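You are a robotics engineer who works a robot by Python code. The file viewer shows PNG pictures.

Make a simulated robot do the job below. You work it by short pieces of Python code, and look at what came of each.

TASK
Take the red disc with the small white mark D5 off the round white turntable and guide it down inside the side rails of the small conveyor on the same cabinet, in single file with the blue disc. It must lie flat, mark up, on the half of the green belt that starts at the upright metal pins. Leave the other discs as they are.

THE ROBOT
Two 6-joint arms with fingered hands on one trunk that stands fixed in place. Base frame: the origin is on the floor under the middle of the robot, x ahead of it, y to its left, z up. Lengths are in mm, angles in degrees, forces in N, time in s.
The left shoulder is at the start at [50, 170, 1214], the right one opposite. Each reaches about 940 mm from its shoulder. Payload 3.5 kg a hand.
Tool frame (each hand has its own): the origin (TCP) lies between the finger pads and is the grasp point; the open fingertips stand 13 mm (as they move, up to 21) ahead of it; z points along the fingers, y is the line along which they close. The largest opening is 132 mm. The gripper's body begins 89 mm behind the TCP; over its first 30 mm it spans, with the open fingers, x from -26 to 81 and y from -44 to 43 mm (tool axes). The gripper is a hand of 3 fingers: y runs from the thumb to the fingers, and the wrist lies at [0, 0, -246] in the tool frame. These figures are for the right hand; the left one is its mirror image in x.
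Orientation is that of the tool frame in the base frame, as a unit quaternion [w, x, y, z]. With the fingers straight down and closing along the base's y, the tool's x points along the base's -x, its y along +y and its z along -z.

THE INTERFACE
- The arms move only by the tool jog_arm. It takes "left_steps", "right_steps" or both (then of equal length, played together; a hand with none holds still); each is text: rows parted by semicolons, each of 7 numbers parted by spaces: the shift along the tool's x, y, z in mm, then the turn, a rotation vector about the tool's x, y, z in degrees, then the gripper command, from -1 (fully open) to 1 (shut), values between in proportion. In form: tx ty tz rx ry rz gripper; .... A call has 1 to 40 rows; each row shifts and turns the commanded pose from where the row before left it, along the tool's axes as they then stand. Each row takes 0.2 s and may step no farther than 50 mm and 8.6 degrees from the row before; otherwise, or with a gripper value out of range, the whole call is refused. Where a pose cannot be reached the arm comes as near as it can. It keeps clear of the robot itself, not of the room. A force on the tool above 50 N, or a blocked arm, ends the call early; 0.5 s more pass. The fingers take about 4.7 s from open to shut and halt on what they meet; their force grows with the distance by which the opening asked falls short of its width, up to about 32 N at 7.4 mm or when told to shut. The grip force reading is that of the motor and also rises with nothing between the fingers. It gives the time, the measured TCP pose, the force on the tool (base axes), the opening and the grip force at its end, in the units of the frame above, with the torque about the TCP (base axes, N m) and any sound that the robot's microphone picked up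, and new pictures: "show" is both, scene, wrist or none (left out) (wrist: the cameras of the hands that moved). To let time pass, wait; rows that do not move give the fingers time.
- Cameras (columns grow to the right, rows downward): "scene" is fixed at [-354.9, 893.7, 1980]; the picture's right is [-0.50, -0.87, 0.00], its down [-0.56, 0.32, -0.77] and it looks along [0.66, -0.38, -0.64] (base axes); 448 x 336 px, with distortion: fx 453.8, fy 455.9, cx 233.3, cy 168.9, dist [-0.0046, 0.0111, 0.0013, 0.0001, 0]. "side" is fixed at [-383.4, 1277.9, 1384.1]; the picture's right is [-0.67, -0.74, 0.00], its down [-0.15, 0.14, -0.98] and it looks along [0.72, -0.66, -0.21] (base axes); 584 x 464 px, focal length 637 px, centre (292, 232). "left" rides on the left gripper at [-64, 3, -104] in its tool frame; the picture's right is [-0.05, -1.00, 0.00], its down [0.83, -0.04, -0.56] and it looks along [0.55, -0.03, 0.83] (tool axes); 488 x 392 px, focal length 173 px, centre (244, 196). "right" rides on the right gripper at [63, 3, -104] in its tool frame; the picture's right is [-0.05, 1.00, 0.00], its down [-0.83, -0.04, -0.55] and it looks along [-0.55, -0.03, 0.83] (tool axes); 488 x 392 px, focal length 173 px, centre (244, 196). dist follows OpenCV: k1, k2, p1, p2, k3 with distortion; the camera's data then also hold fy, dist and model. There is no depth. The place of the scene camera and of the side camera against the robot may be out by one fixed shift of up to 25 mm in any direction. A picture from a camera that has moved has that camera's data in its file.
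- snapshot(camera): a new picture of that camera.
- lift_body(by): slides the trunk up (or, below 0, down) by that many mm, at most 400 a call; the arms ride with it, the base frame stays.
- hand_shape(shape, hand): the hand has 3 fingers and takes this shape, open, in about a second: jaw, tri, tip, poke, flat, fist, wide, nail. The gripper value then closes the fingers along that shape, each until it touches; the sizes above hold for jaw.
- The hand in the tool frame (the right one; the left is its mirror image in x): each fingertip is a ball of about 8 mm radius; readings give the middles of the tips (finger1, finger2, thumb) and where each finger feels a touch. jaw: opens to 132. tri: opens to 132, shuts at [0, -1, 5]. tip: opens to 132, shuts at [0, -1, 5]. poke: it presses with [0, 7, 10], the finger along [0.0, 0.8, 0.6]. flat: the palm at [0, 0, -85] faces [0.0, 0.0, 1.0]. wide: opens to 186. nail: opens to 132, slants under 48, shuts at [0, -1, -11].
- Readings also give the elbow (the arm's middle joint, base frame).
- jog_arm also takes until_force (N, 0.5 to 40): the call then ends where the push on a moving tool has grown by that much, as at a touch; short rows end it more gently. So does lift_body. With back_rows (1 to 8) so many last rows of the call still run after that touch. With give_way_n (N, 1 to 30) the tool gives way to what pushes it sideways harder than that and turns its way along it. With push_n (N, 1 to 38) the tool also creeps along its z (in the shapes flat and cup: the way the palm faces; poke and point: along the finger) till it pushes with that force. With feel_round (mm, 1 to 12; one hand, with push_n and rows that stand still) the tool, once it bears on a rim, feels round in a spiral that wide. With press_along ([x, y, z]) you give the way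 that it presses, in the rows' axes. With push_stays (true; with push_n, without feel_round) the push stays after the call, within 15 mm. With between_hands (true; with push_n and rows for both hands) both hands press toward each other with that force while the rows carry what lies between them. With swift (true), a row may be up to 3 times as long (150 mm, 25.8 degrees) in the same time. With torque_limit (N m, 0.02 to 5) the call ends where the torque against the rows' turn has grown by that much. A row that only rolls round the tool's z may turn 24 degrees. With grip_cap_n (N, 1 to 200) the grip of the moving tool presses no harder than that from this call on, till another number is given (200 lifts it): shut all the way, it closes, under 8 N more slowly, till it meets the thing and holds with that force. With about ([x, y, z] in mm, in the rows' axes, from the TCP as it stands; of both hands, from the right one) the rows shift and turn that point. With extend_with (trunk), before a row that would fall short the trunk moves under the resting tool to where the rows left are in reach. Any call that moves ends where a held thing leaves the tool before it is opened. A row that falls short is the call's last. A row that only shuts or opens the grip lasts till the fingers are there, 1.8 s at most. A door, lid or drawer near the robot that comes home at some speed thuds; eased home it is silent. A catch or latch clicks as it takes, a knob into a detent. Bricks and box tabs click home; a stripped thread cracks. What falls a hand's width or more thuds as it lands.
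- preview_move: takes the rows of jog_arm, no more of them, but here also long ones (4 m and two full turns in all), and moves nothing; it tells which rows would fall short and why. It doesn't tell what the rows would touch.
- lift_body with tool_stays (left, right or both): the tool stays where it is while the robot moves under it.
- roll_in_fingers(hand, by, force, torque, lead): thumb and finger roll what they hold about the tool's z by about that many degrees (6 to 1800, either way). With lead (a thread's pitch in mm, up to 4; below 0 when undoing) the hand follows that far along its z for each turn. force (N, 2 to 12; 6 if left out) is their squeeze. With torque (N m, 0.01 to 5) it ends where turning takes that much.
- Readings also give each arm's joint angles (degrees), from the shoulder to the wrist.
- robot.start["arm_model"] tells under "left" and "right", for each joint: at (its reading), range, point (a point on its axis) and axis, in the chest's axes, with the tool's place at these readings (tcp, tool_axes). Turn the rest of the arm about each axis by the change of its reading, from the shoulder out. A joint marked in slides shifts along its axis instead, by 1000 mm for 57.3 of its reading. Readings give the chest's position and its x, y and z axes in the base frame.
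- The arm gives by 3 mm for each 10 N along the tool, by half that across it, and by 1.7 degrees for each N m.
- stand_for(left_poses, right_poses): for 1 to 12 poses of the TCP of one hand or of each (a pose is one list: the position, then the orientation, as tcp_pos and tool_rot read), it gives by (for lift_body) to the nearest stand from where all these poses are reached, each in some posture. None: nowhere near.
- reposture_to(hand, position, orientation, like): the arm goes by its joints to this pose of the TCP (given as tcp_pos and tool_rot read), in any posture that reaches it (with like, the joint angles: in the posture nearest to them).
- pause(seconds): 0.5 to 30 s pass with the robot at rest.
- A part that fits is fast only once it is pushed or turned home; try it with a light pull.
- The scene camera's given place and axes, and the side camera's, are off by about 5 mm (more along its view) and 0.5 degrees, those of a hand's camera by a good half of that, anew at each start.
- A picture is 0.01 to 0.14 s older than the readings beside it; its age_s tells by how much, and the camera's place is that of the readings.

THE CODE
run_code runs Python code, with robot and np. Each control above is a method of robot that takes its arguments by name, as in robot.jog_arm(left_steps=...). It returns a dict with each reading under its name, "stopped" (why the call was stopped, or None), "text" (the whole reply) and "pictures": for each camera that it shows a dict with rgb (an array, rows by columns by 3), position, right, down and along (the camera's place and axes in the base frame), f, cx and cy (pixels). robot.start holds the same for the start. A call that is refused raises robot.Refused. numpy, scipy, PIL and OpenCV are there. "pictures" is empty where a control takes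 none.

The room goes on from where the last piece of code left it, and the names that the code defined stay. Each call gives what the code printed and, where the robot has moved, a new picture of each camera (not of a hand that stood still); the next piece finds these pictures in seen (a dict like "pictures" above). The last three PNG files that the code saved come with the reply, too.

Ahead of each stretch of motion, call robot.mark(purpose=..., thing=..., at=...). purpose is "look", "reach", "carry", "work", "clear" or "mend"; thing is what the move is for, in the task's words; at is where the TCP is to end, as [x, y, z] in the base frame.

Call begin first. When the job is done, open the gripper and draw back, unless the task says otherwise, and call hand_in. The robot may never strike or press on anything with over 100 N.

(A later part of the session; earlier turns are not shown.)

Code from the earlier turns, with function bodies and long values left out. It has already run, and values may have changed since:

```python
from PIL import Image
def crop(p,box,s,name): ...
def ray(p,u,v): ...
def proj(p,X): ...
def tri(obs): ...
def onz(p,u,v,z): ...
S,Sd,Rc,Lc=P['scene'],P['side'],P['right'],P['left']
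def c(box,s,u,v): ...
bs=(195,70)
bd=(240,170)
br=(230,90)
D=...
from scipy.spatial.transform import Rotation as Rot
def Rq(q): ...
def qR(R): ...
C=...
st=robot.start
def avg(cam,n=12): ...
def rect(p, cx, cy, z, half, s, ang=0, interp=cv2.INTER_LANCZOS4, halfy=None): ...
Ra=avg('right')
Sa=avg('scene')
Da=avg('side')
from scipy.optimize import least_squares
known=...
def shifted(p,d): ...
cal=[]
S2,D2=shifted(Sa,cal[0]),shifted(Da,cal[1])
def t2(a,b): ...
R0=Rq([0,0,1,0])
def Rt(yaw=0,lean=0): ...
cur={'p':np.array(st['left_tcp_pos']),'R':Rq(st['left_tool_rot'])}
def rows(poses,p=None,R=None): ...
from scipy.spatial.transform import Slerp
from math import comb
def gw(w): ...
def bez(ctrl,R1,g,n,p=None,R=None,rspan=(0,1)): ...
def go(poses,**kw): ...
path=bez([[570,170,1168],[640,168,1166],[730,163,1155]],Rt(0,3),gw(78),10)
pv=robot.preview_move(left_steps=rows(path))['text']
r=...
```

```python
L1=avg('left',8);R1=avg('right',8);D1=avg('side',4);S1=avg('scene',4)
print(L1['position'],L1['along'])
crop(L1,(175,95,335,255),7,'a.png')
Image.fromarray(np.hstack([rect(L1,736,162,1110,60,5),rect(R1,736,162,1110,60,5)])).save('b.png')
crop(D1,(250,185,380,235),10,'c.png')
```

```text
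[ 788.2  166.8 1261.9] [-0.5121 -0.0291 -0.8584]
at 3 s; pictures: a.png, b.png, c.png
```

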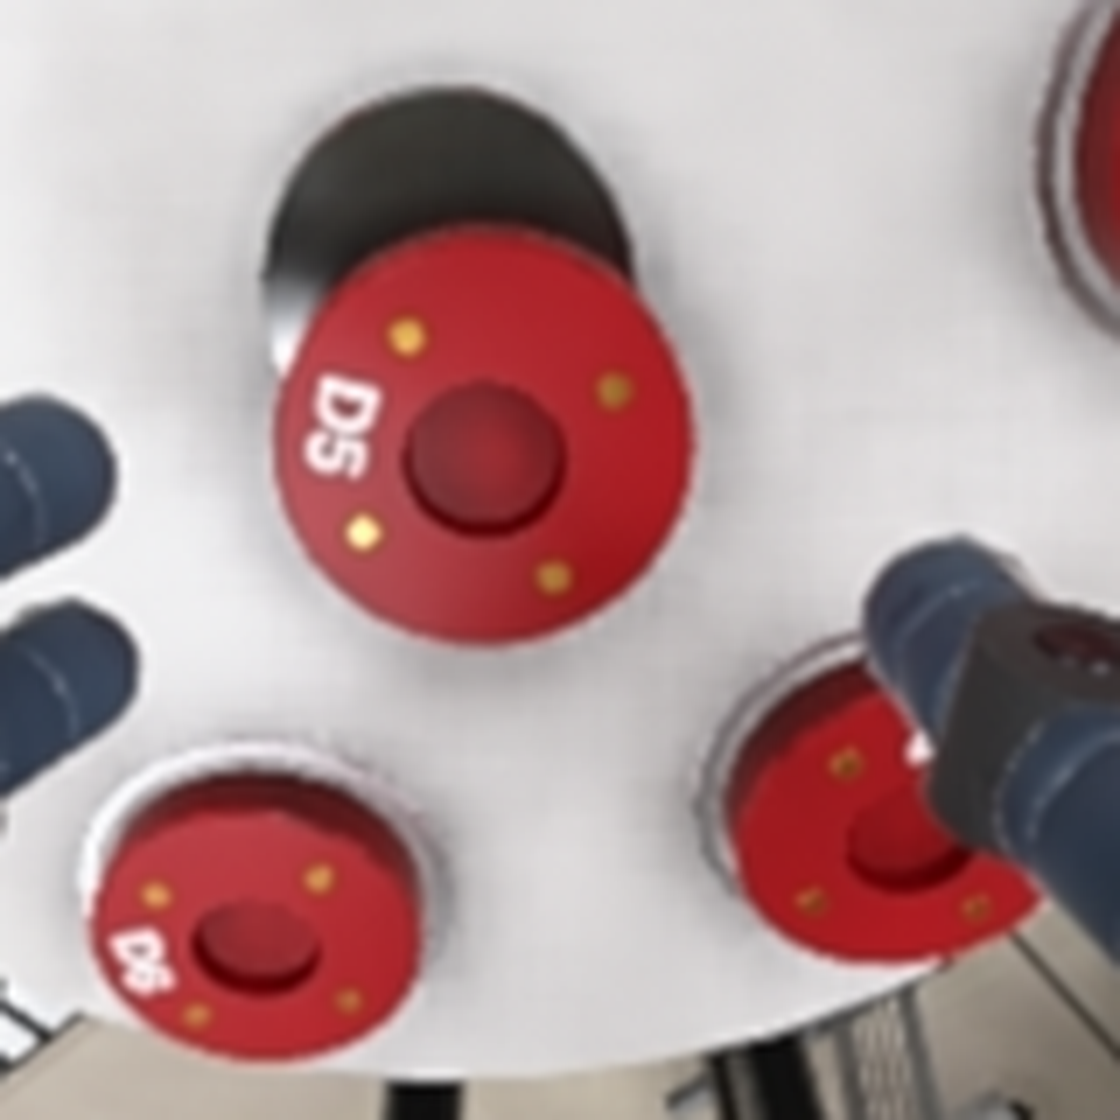

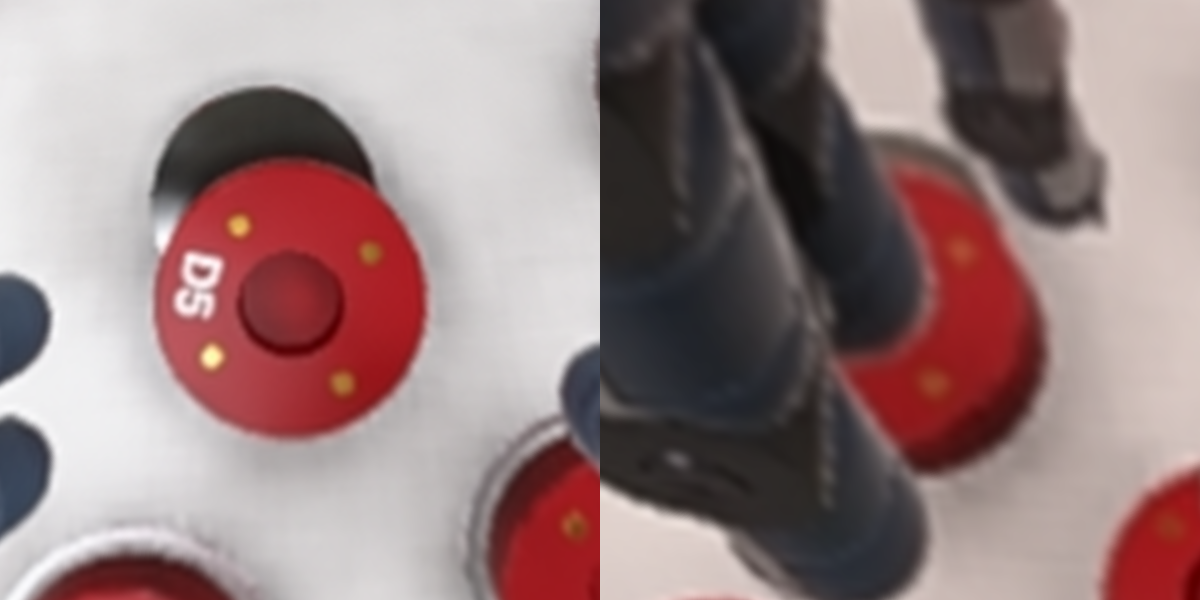

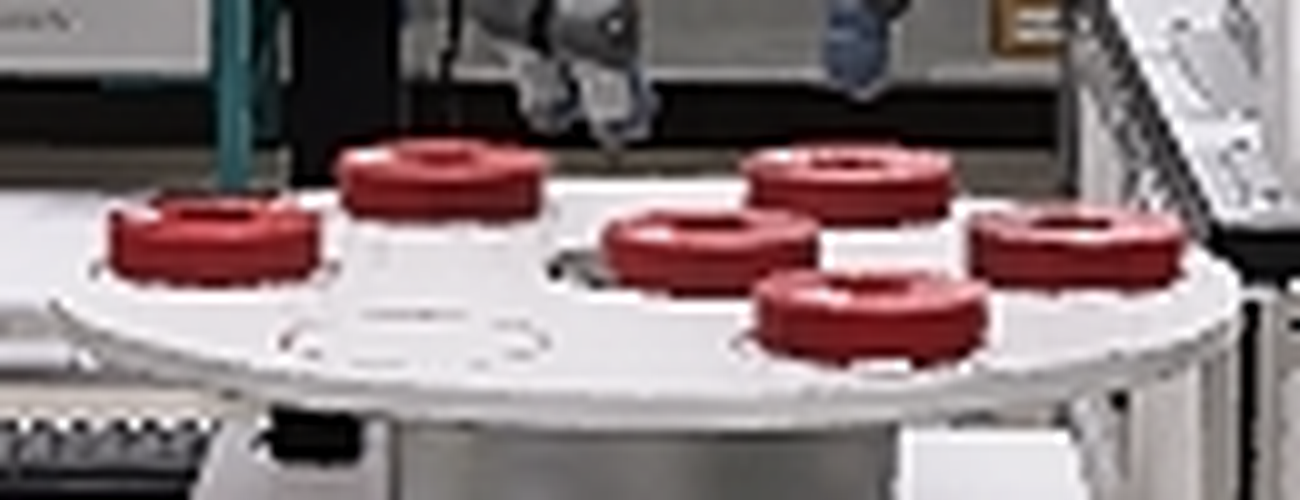

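```python
bl=(175,95)
print('D6 dots')
print(tri([(L1,*c(bl,7,198,1015)),(Lc,358/2-.5,122/2-.5),(Ra,*c(br,6,914,231))]))
print(tri([(L1,*c(bl,7,348,1001)),(Lc,461/2-.5,105/2-.5),(Ra,*c(br,6,791,259))]))
print(tri([(L1,*c(bl,7,198,1015)),(Lc,358/2-.5,122/2-.5)]),tri([(L1,*c(bl,7,348,1001)),(Lc,461/2-.5,105/2-.5)]))
print('D5 dots',tri([(L1,*c(bl,7,552,577)),(Ra,*c(br,6,593,567))]),tri([(L1,*c(bl,7,614,390)),(Ra,*c(br,6,553,648))]))
d5=np.array([onz(L1,*c(bl,7,u,v),1110) for u,v in[(552,577),(614,390),(407,337),(364,532)]]);print(d5,d5.mean(0),np.linalg.norm(d5-d5.mean(0),axis=1))
d6=np.array([onz(L1,*c(bl,7,u,v),1110) for u,v in[(198,1015),(348,1001),(319,878),(156,894)]]);print(d6.mean(0),np.linalg.norm(d6-d6.mean(0),axis=1))
from PIL import ImageDraw
def overlay(p,box,s,curves,name):
    im=Image.fromarray(p['rgb']).crop(box);im=im.resize((im.width*s,im.height*s),Image.LANCZOS);d=ImageDraw.Draw(im)
    for X,col in curves:
        uv=(proj(p,np.array(X,float))+.5-box[:2])*s
        d.line([tuple(a) for a in uv],fill=col,width=1)
    im.save(name)
th=np.linspace(0,2*np.pi,80)
def circ(cn,r): return np.array(cn)+r*np.c_[np.cos(th),np.sin(th),0*th]
def ball(p,X,r=8):
    n=X-p['position'];n/=np.linalg.norm(n);a=np.cross(n,[1,0,0]);a/=np.linalg.norm(a);b=np.cross(n,a)
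    return X+r*(np.cos(th)[:,None]*a+np.sin(th)[:,None]*b)
def tips(r): return [np.array(r['left_tcp_pos'])+Rq(r['left_tool_rot'])@f for f in r['left_fingertips']]
overlay(L1,(90,95,350,255),5,[(ball(L1,X),'yellow') for X in tips(r)]+[(circ([*d6.mean(0)[:2],z],27.5),'cyan') for z in(1110,1098)]+[(circ(d5.mean(0),27.5),'cyan')],'a.png')
Image.fromarray(np.hstack([rect(L1,722,268,1098,50,6),rect(R1,722,268,1098,50,6)])).save('b.png')
```

```text
D6 dots
(array([ 633.9,  207.8, 1109.4]), [0.5, 0.2, 0.4])
(array([ 638.6,  181.6, 1109.6]), [0.8, 0.4, 0.6])
(array([ 633.8,  208. , 1109.5]), [0.3, 0.3]) (array([ 638.5,  181.8, 1109.8]), [0.6, 0.6])
D5 dots (array([ 719.7,  153.3, 1110. ]), [0.5, 0.5]) (array([ 746.1,  147.4, 1110.6]), [0.7, 0.7])
[[ 719.4  153.7 1110. ]
 [ 745.5  147.9 1110. ]
 [ 750.8  174.2 1110. ]
 [ 724.7  179.5 1110. ]] [ 735.1    163.825 1110.   ] [18.68169224 19.02013735 18.81835872 18.81131641]
[ 649.7  197.6 1110. ] [18.77791256 18.76272901 18.89153249 18.92511559]
at 3 s; pictures: a.png, b.png
```

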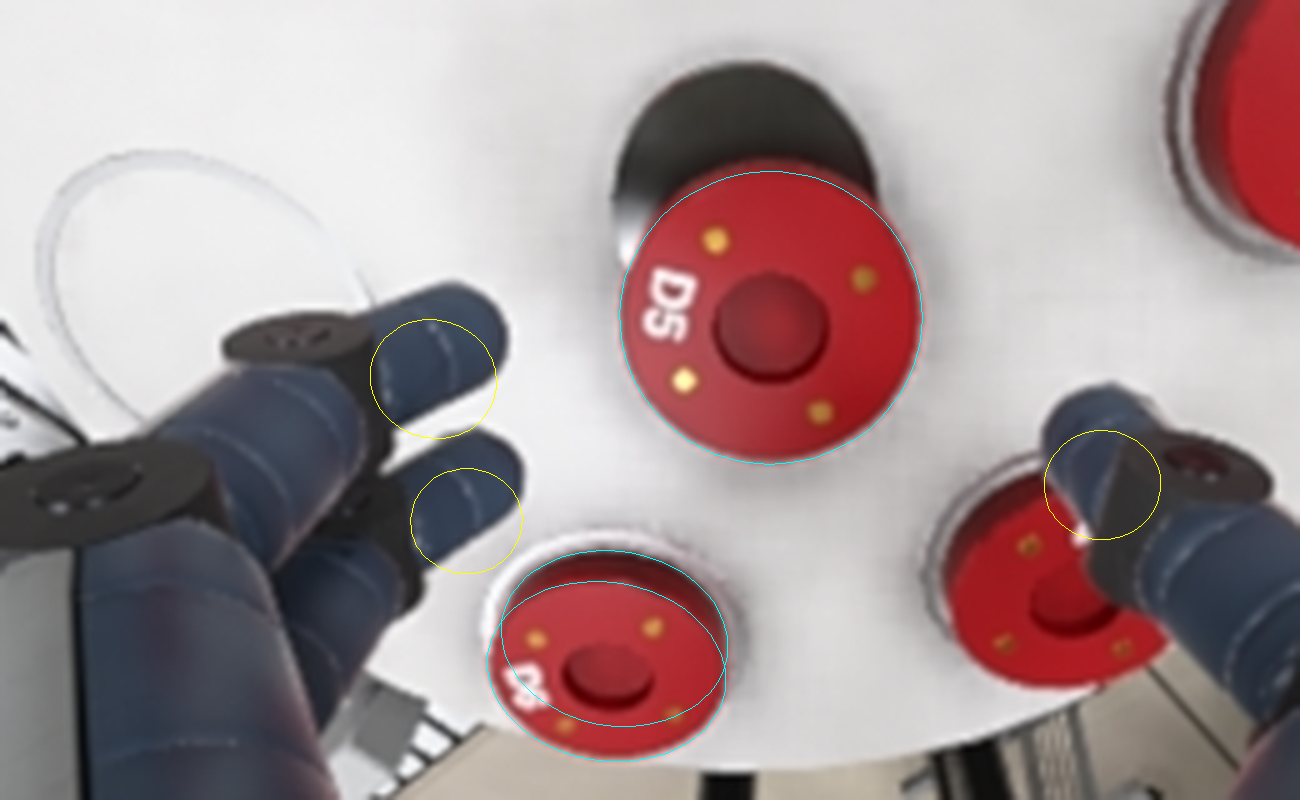

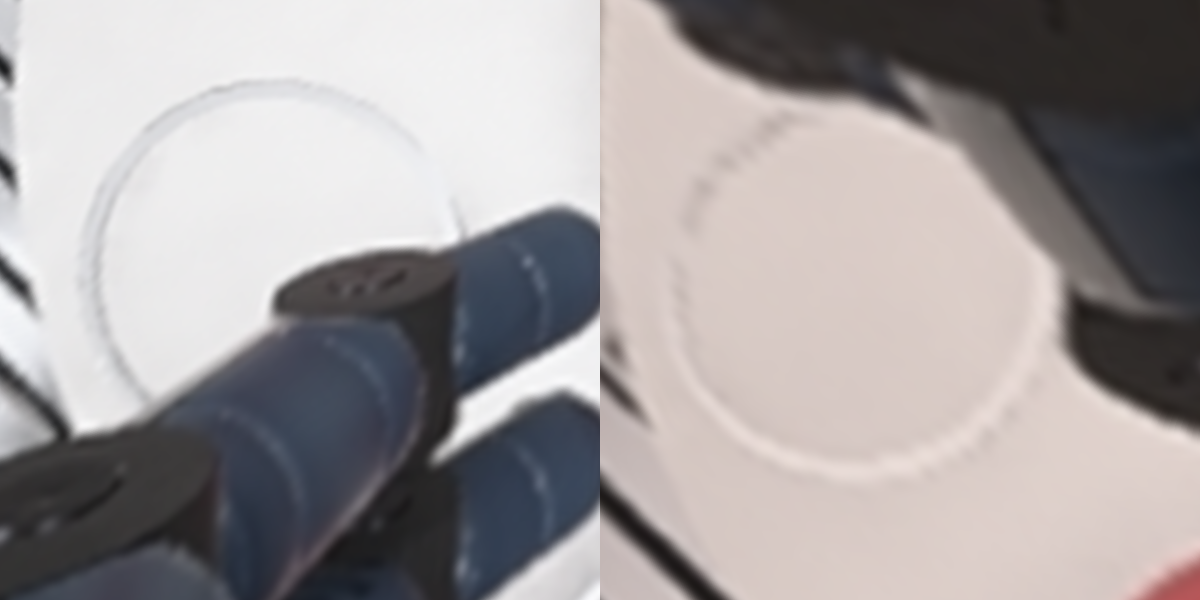

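```python
def tipsh(r,h): return [np.array(r[h+'_tcp_pos'])+Rq(r[h+'_tool_rot'])@f for f in r[h+'_fingertips']]
overlay(Lc,(90,130,400,250),4,[(ball(Lc,X),'yellow') for X in tipsh(st,'left')],'a1.png')
overlay(Ra,(88,50,398,250),4,[(ball(Ra,X),'yellow') for X in tipsh(st,'right')+tipsh(st,'left')],'a2.png')
Image.fromarray(np.vstack([np.array(Image.open('a1.png')),np.array(Image.open('a2.png'))[:,::-1]])).save('a.png')
overlay(R1,(300,140,430,230),8,[(ball(R1,X),'yellow') for X in tips(r)],'b.png')
overlay(shifted(D1,cal[1]),(280,160,360,220),12,[(ball(D2,X),'yellow') for X in tips(r)]+[(circ([735.1,163.8,z],27.5),'cyan') for z in(1110,1098)],'c.png')
```

```text
at 3 s; pictures: a.png, b.png, c.png
```

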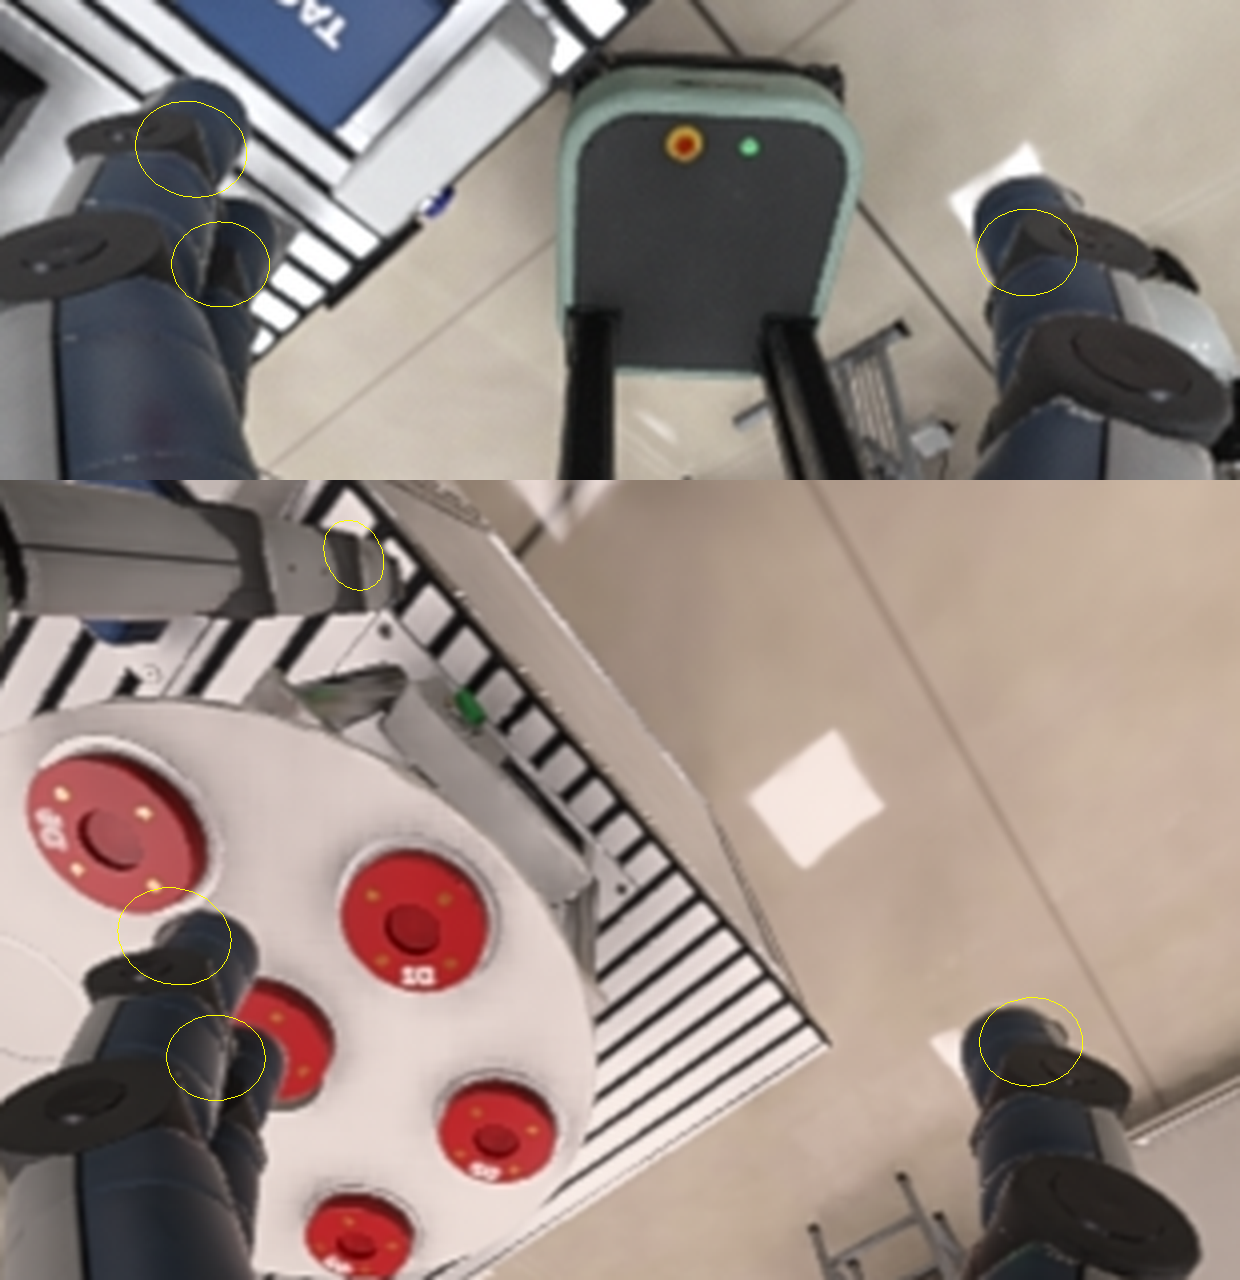

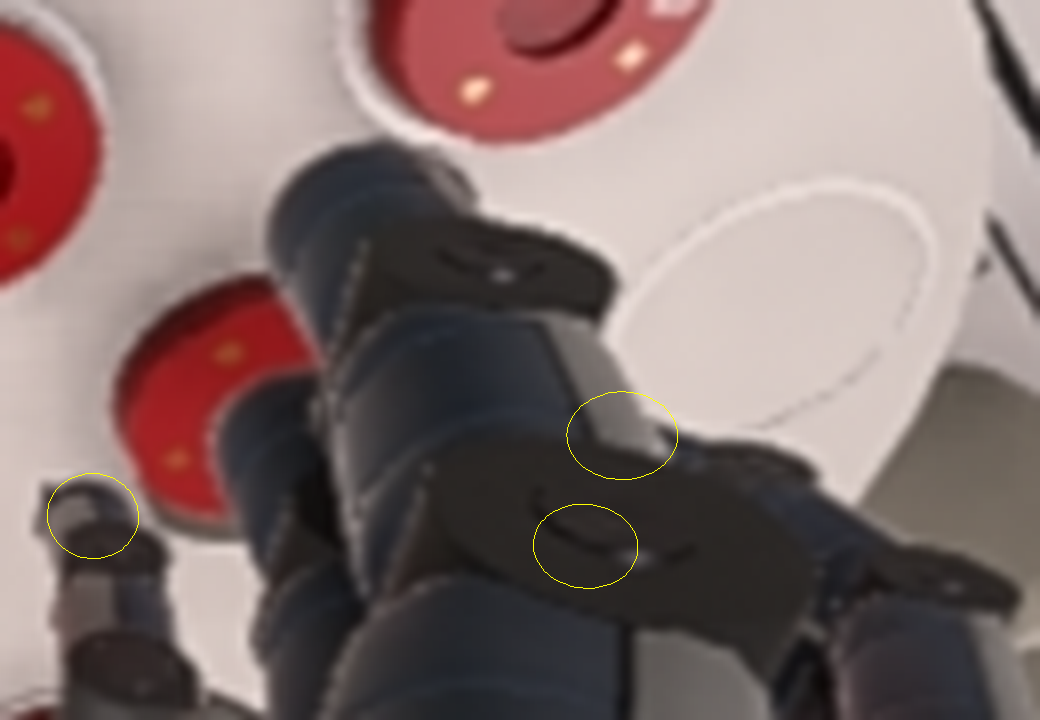

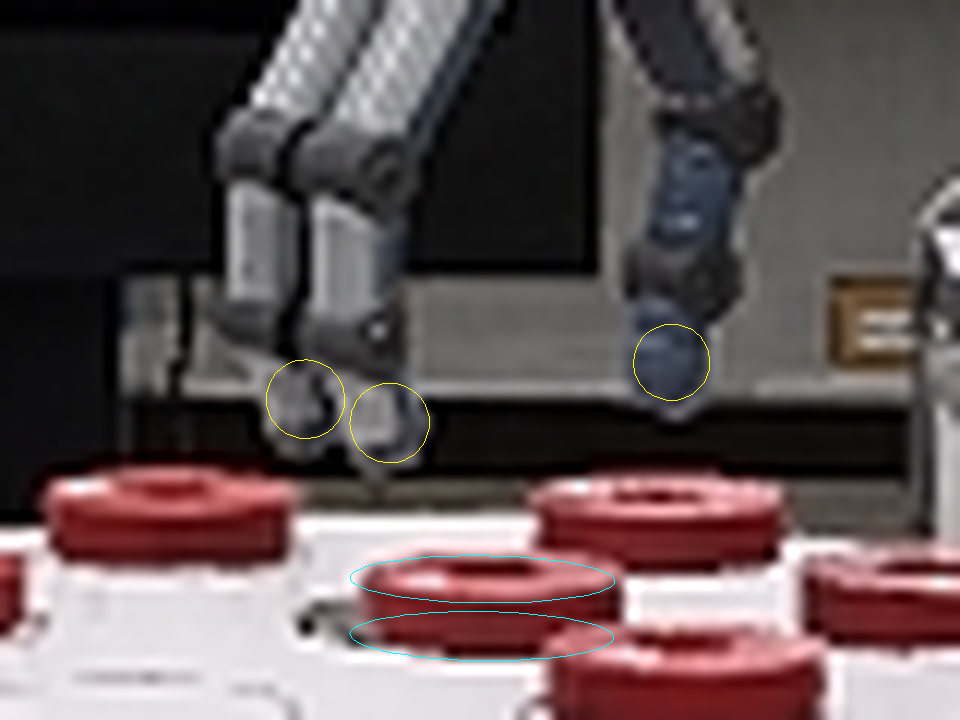

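```python
def sync(r): cur['p']=np.array(r['left_tcp_pos']);cur['R']=Rq(r['left_tool_rot'])
dtool=Rq(r['left_tool_rot']).T@np.array([-4.6,0,2.8])
sync(r)
RG=Rt(0,3)
zs=[1151,1146,1141,1136,1131,1126,1122,1119,1117.3,1116.2,1115.3,1114.5]
path=[(np.array([728+2*min(1,(i+1)/4),162.3+0.5*min(1,(i+1)/4),z]),RG,gw(70)) for i,z in enumerate(zs)]
robot.mark(purpose='reach',thing='red disc with the mark D5',at=[730,162.8,1114.5])
r=go(path,until_force=2.5)
L2=avg('left',6);Dd=shifted(avg('side',4),cal[1])
L2c=shifted(L2,Rq(r['left_tool_rot'])@dtool)
overlay(L2c,(130,110,360,260),5,[(ball(L2c,X),'yellow') for X in tips(r)]+[(circ([730.5,163.8,z],27.5),'cyan') for z in(1112.8,1100.8)],'a.png')
crop(Dd,(280,175,360,230),12,'b.png')
```

```text
t: 5.8
left_tcp_pos: [729.2, 164.3, 1115.5]
left_tool_rot: [0.027, 0.0, 1.0, -0.002]
left_force: [-0.4, 0.4, 1.2]
left_wrist_torque: [0.05, 0.05, 0.04]
left_grip_width: 69.7
left_gripper_force: 0.1
left_shape: jaw
left_fingertips: [[-12.6, 43.1, 5.6], [12.1, 42.5, 5.5], [0.2, -43.5, 4.4]]
left_touch: [-, [16.1, 45.1, 13.3], -]
left_joint angles: [-0.5, 102.6, 0.0, 15.0, 0.2, -99.3, 90.5]
left_elbow: [621.8, 164.1, 1339.5]
right_tcp_pos: [631.5, 16.9, 1256.3]
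right_tool_rot: [0.001, 0.001, 1.0, 0.0]
right_force: [-0.4, 0.7, 0.2]
right_wrist_torque: [-0.01, 0.0, -0.02]
right_grip_width: 132.0
right_gripper_force: 0.1
right_shape: jaw
right_fingertips: [[12.0, 74.0, 5.2], [-12.3, 73.7, 5.3], [0.1, -75.5, 3.9]]
right_joint angles: [-17.7, 115.4, 0.0, 14.6, 0.0, -115.2, -72.2]
right_elbow: [545.7, -11.3, 1460.6]
left joints allow a turn about the tool's z of: [260.0, -80.0]
trunk travel left (down, up): [-699.0, 11.0]
chest position: [-0.1, -1.2, 1214.1]
chest axes: [[1.0, 0.0, -0.0004], [0.0, 1.0, -0.0002], [0.0004, 0.0002, 1.0]]
at 6 s; pictures: scene, left, side, a.png, b.png
```

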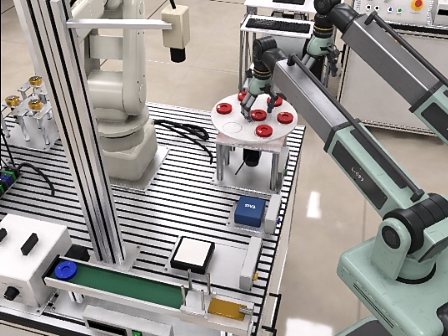

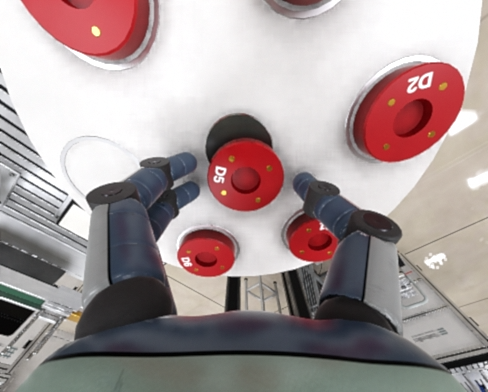

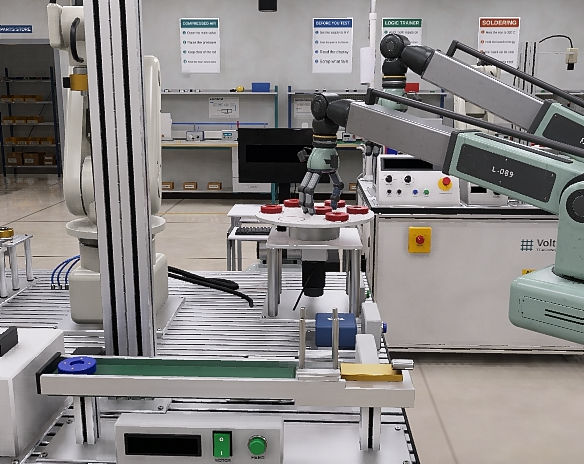

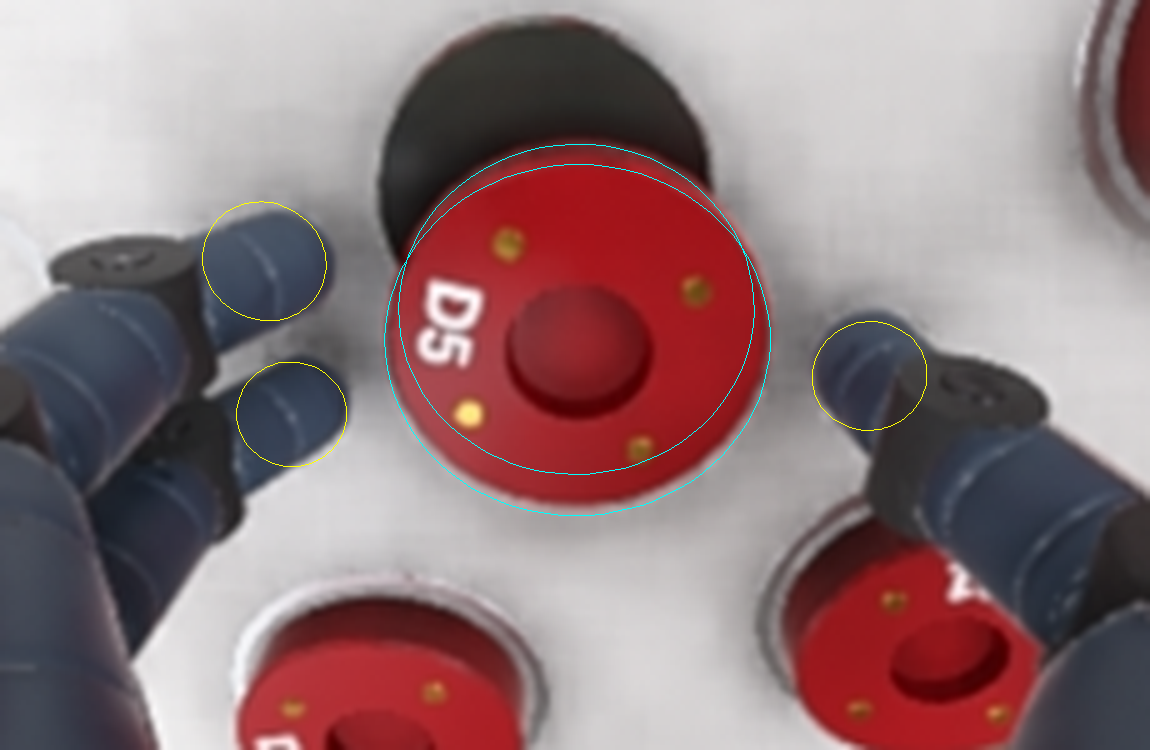

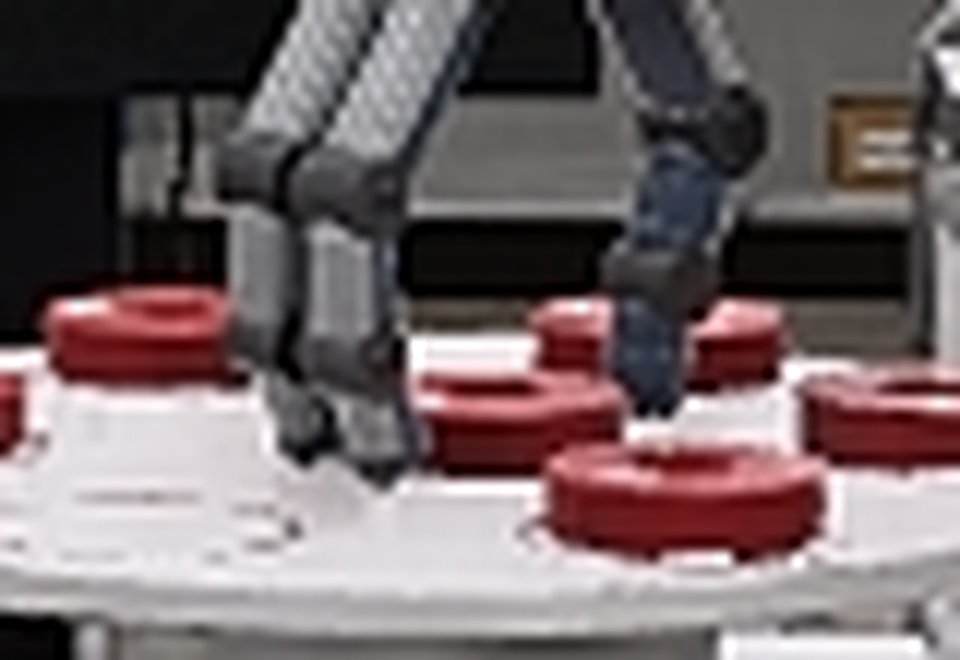

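```python
q=cur['p']+[1.2,-1.0,0.5]
robot.mark(purpose='reach',thing='red disc with the mark D5',at=[730.5,163.2,1115.8])
r=go([(q,RG,gw(64)),(q,RG,1)],grip_cap_n=12)
L3=avg('left',6);L3c=shifted(L3,Rq(r['left_tool_rot'])@dtool)
overlay(L3c,(130,110,360,260),5,[(ball(L3c,X),'yellow') for X in tips(r)],'a.png')
crop(avg('side',4),(280,175,360,230),12,'b.png')
```

```text
t: 7.0
left_tcp_pos: [731.0, 161.9, 1116.7]
left_tool_rot: [0.027, 0.0, 1.0, -0.002]
left_force: [0.6, -0.4, 0.2]
left_wrist_torque: [0.02, 0.03, 0.0]
left_grip_width: 48.8
left_gripper_force: 11.7
left_shape: jaw
left_fingertips: [[-12.2, 31.9, 5.7], [11.9, 33.0, 5.3], [0.7, -32.7, 3.6]]
left_touch: [[-9.5, 26.6, 5.5], [8.9, 28.1, 5.1], [0.2, -25.7, 4.0]]
left_joint angles: [-0.6, 102.5, 0.0, 15.1, 0.1, -99.3, 90.7]
left_elbow: [621.0, 165.4, 1339.2]
right_tcp_pos: [631.5, 16.9, 1256.3]
right_tool_rot: [0.001, 0.001, 1.0, 0.0]
right_force: [-1.0, -0.8, -0.1]
right_wrist_torque: [0.03, -0.02, -0.03]
right_grip_width: 132.0
right_gripper_force: 0.1
right_shape: jaw
right_fingertips: [[12.0, 74.0, 5.2], [-12.3, 73.7, 5.3], [0.1, -75.5, 3.9]]
right_joint angles: [-17.7, 115.4, 0.0, 14.6, 0.0, -115.2, -72.2]
right_elbow: [545.7, -11.3, 1460.6]
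left joints allow a turn about the tool's z of: [260.0, -80.0]
trunk travel left (down, up): [-699.0, 11.0]
chest position: [-0.1, -1.1, 1214.1]
chest axes: [[1.0, 0.0, -0.0003], [0.0, 1.0, -0.0002], [0.0003, 0.0002, 1.0]]
at 7 s; pictures: scene, left, side, a.png, b.png
```

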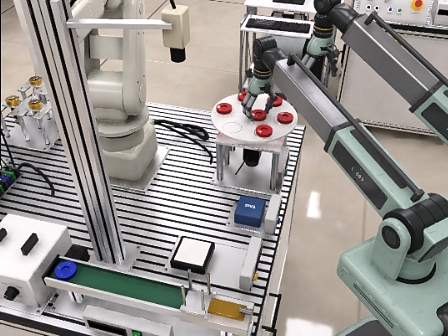

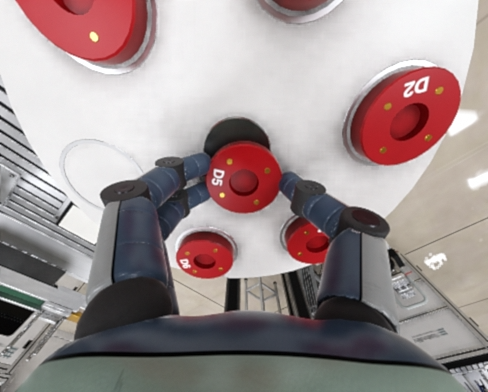

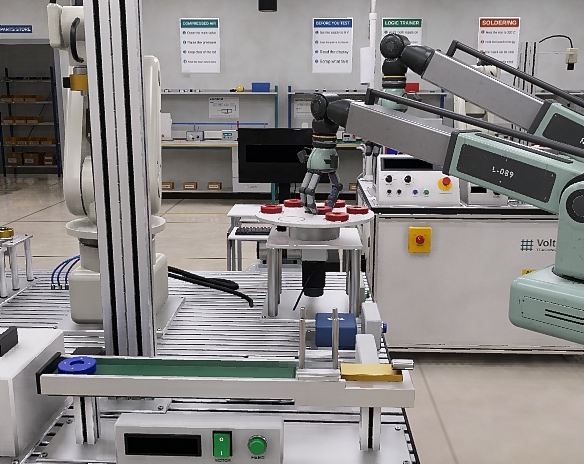

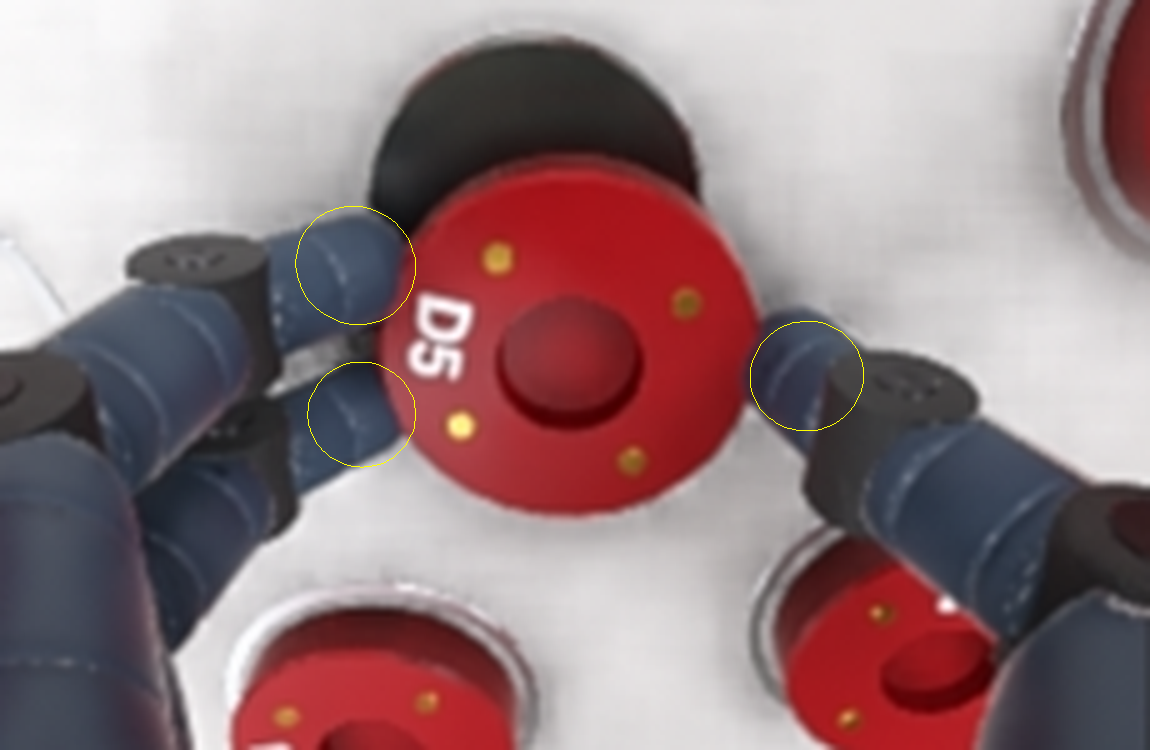

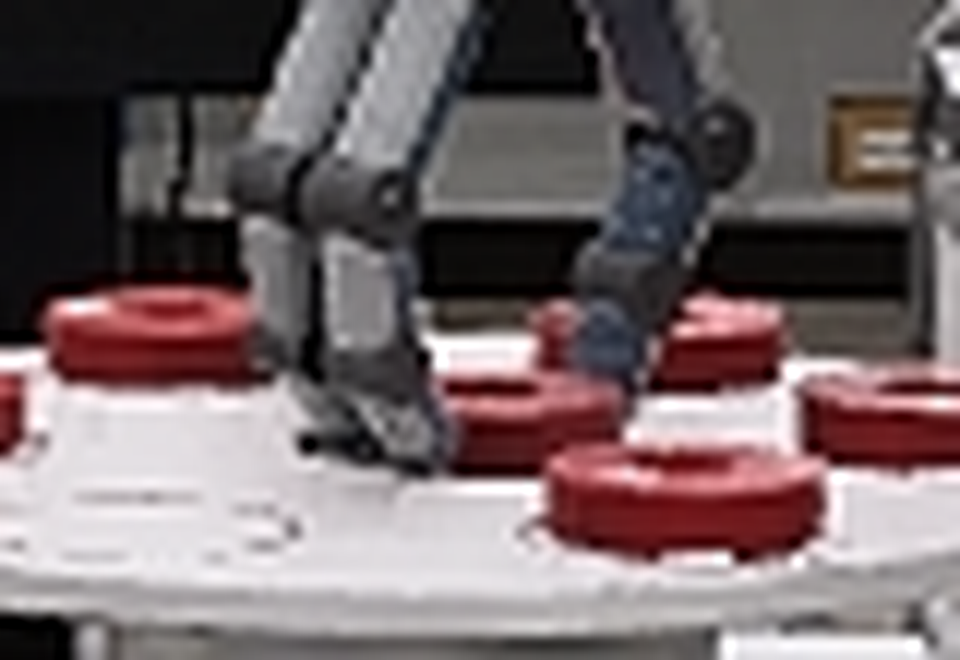

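```python
grasp=r
path=bez([cur['p']+[0,0,18],[727,165,1150]],RG,1,5)
pv=robot.preview_move(left_steps=rows(path))['text'];print(pv)
robot.mark(purpose='carry',thing='red disc with the mark D5',at=[727,165,1150])
r=go(path)
L4=avg('left',6);L4c=shifted(L4,Rq(r['left_tool_rot'])@dtool);D4=avg('side',4);S4=avg('scene',4);r4=r
overlay(L4c,(130,110,360,260),5,[(ball(L4c,X),'yellow') for X in tips(r)],'a.png')
crop(D4,(280,165,360,220),12,'b.png')
```

```text
every row is in reach
left fingertips at the last pose, as now bent (base frame): [[740.0, 198.0, 1146.0], [716.0, 199.0, 1144.0], [728.0, 134.0, 1146.0]]
t: 8.5
left_tcp_pos: [728.8, 165.4, 1149.0]
left_tool_rot: [0.028, 0.0, 1.0, -0.002]
left_force: [-0.4, -0.2, -1.0]
left_wrist_torque: [0.05, -0.02, 0.02]
left_grip_width: 48.8
left_gripper_force: 12.2
left_shape: jaw
left_fingertips: [[-12.2, 31.9, 5.7], [11.9, 33.0, 5.3], [0.7, -32.7, 3.6]]
left_touch: [[-9.2, 26.4, 5.4], [8.8, 28.1, 5.6], [-0.5, -25.7, 3.7]]
left_joint angles: [-0.4, 105.4, 0.0, 15.4, 0.2, -102.1, 90.4]
left_elbow: [616.7, 167.6, 1371.0]
right_tcp_pos: [631.6, 16.9, 1256.3]
right_tool_rot: [0.001, 0.001, 1.0, 0.0]
right_force: [-1.1, -0.6, 0.5]
right_wrist_torque: [-0.02, 0.0, -0.02]
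right_grip_width: 132.0
right_gripper_force: 0.2
right_shape: jaw
right_fingertips: [[12.0, 74.0, 5.2], [-12.3, 73.7, 5.3], [0.1, -75.5, 3.9]]
right_joint angles: [-17.7, 115.4, 0.0, 14.6, 0.0, -115.2, -72.2]
right_elbow: [545.7, -11.3, 1460.6]
left joints allow a turn about the tool's z of: [260.0, -80.0]
trunk travel left (down, up): [-699.0, 11.0]
chest position: [0.0, -1.1, 1214.1]
chest axes: [[1.0, 0.0, -0.0004], [0.0, 1.0, -0.0002], [0.0004, 0.0002, 1.0]]
at 8 s; pictures: scene, left, side, a.png, b.png
```

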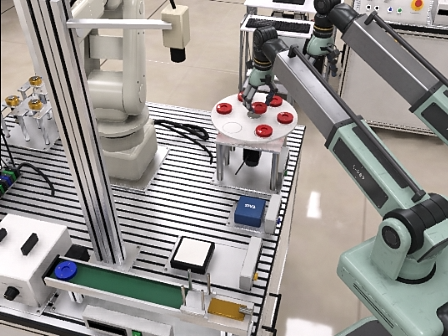

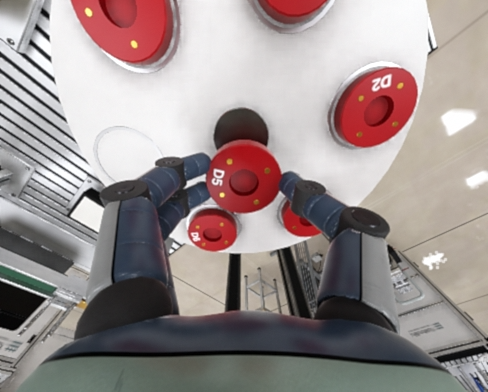

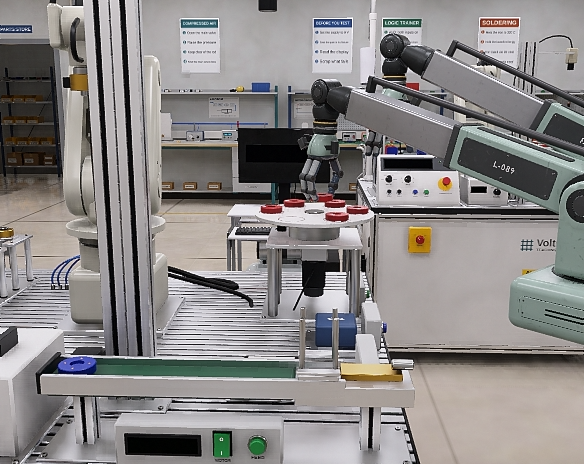

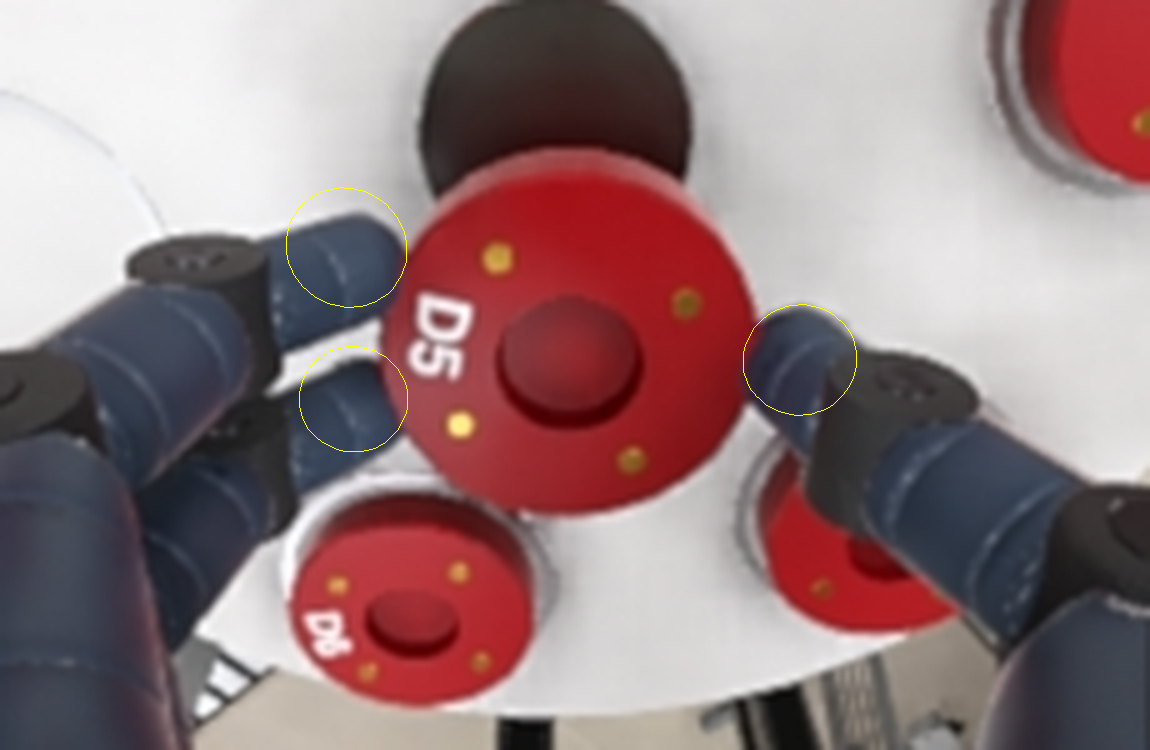

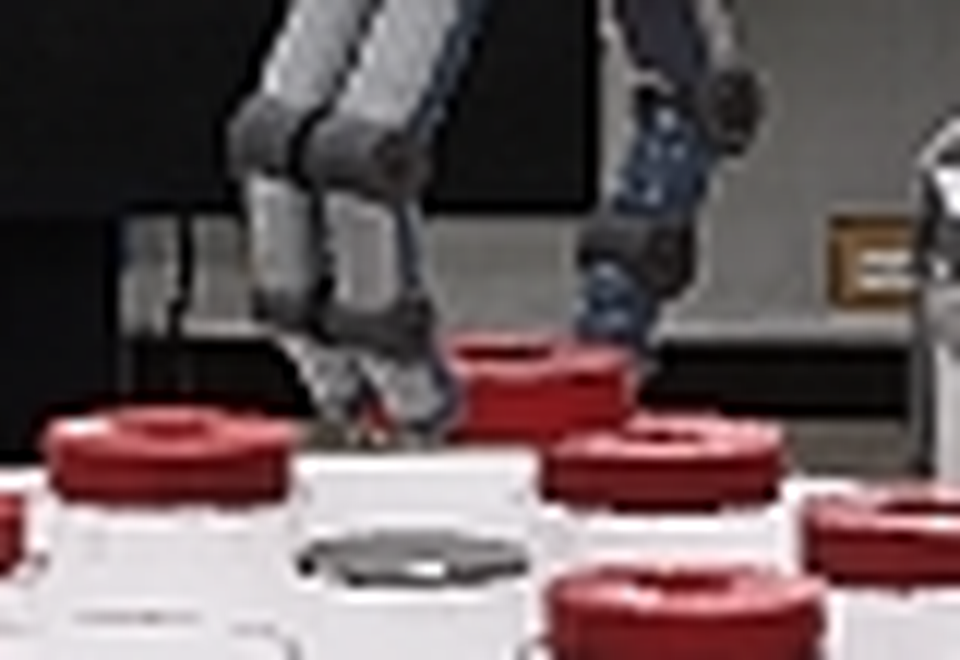

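```python
for n,L,rr in(('L3',L3,grasp),('L4',L4,r4),('Lc',Lc,st)):
    print(n,L['position'],(Rq(rr['left_tool_rot']).T@(L['position']-rr['left_tcp_pos'])).round(1))
b5=(130,110)
print([onz(L,*c(b5,5,u,v),1110) for L,u,v in((L2,434,692),(L3,426,702),(L4,459,572))],onz(L1,*c(bl,7,319,878),1110))
corr=np.array([-4,0,3.2])
known2=[(np.array(k[0])+corr,k[1],k[2]) for k in known[:3]]+known[3:]+[(np.array([735.1,163.8,1110])+corr,D['mid'][0][1:],D['mid'][1][1:])]
cal=[]
for i,p in((1,Sa),(2,Da)):
    f=lambda d:np.concatenate([(proj(shifted(p,d),k[0])-k[i])/0.7 for k in known2]+[d[:3]/14,d[3:]/0.3])
    rs=least_squares(f,np.zeros(6));print(rs.x.round(2),rs.fun.round(1));cal.append(rs.x)
S2,D2=shifted(Sa,cal[0]),shifted(Da,cal[1])
Q={k:t2(o[0][1:],o[1][1:]) for k,o in C.items()};print(Q)
pm=(Q['pin1'][0]+Q['pin2'][0])/2;u=Q['blue'][0]-pm;u[2]=0;print(np.linalg.norm(u),np.degrees(np.arctan2(u[1],u[0])));u/=np.linalg.norm(u)
mid=pm+u*150
Image.fromarray(rect(S2,mid[0],mid[1],Q['blue'][0][2]-4,260,2.5,-45,halfy=90)).save('a.png')
tgt=pm+u*112;print(tgt)
path=bez([[690,290,1156],[470,600,1150],[tgt[0]+15,tgt[1]-15,1120],[tgt[0],tgt[1],1035]],Rt(-45,3),1,24,rspan=(0.05,0.85))
print([q.round().tolist() for q,_,_ in path])
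print(robot.preview_move(left_steps=rows(path+[([tgt[0],tgt[1],980],Rt(-45,3),1)]))['text'])
```

```text
L3 [ 790.3  166.9 1223. ] [ -65.     4.6 -103. ]
L4 [ 785.7  169.3 1256.1] [ -62.8    3.5 -103.8]
Lc [ 626.9  173.8 1221.9] [ -64.4    3.7 -103.4]
[array([ 666.8,  186.3, 1110. ]), array([ 664.2,  186.9, 1110. ]), array([ 663.7,  186.5, 1110. ])] [ 665.2  186.8 1110. ]
[  2.72  -4.94 -10.89   0.05   0.25  -0.3 ] [ 0.8  0.9  1.2  0.4  0.5  0.  -0.5 -0.4 -1.1 -0.1 -0.1 -0.7 -0.6  0.2
  0.2 -0.4 -0.8  0.2  0.8 -1. ]
[ 1.133e+01 -4.560e+00  1.980e+00  1.000e-02  1.000e-01 -1.700e-01] [ 0.8  0.5  0.5 -0.   0.3  0.5 -0.3 -0.2 -0.5 -0.5 -0.2 -0.1 -0.4 -0.1
  0.8 -0.3  0.1  0.   0.3 -0.6]
{'blue': (array([519.8, 898.8, 988.3]), [1.1, 1.1]), 'pin1': (array([ 259. ,  672.9, 1069.3]), [1.3, 1.3]), 'pin2': (array([ 293.1,  639.1, 1071.2]), [0.8, 0.8]), 'pin3': (array([ 225.5,  638.1, 1069.6]), [0.6, 0.6]), 'pin4': (array([ 260.2,  604.3, 1070.7]), [0.2, 0.2])}
344.04346019071477 44.88812882259239
[ 355.40044016  735.04117691 1070.25      ]
[[724.0, 175.0, 1150.0], [718.0, 189.0, 1151.0], [711.0, 207.0, 1151.0], [700.0, 229.0, 1152.0], [687.0, 254.0, 1152.0], [672.0, 281.0, 1152.0], [655.0, 311.0, 1151.0], [637.0, 342.0, 1151.0], [616.0, 374.0, 1149.0], [595.0, 407.0, 1148.0], [573.0, 441.0, 1146.0], [550.0, 475.0, 1143.0], [527.0, 509.0, 1140.0], [503.0, 542.0, 1136.0], [481.0, 574.0, 1131.0], [458.0, 604.0, 1125.0], [437.0, 633.0, 1118.0], [417.0, 659.0, 1109.0], [399.0, 682.0, 1099.0], [384.0, 702.0, 1087.0], [371.0, 717.0, 1073.0], [363.0, 727.0, 1058.0], [358.0, 733.0, 1045.0], [355.0, 735.0, 1035.0]]
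every row is in reach
left fingertips at the last pose, as now bent (base frame): [[390.0, 750.0, 973.0], [373.0, 768.0, 972.0], [336.0, 713.0, 973.0]]
at 8 s; pictures: scene, side, a.png
```

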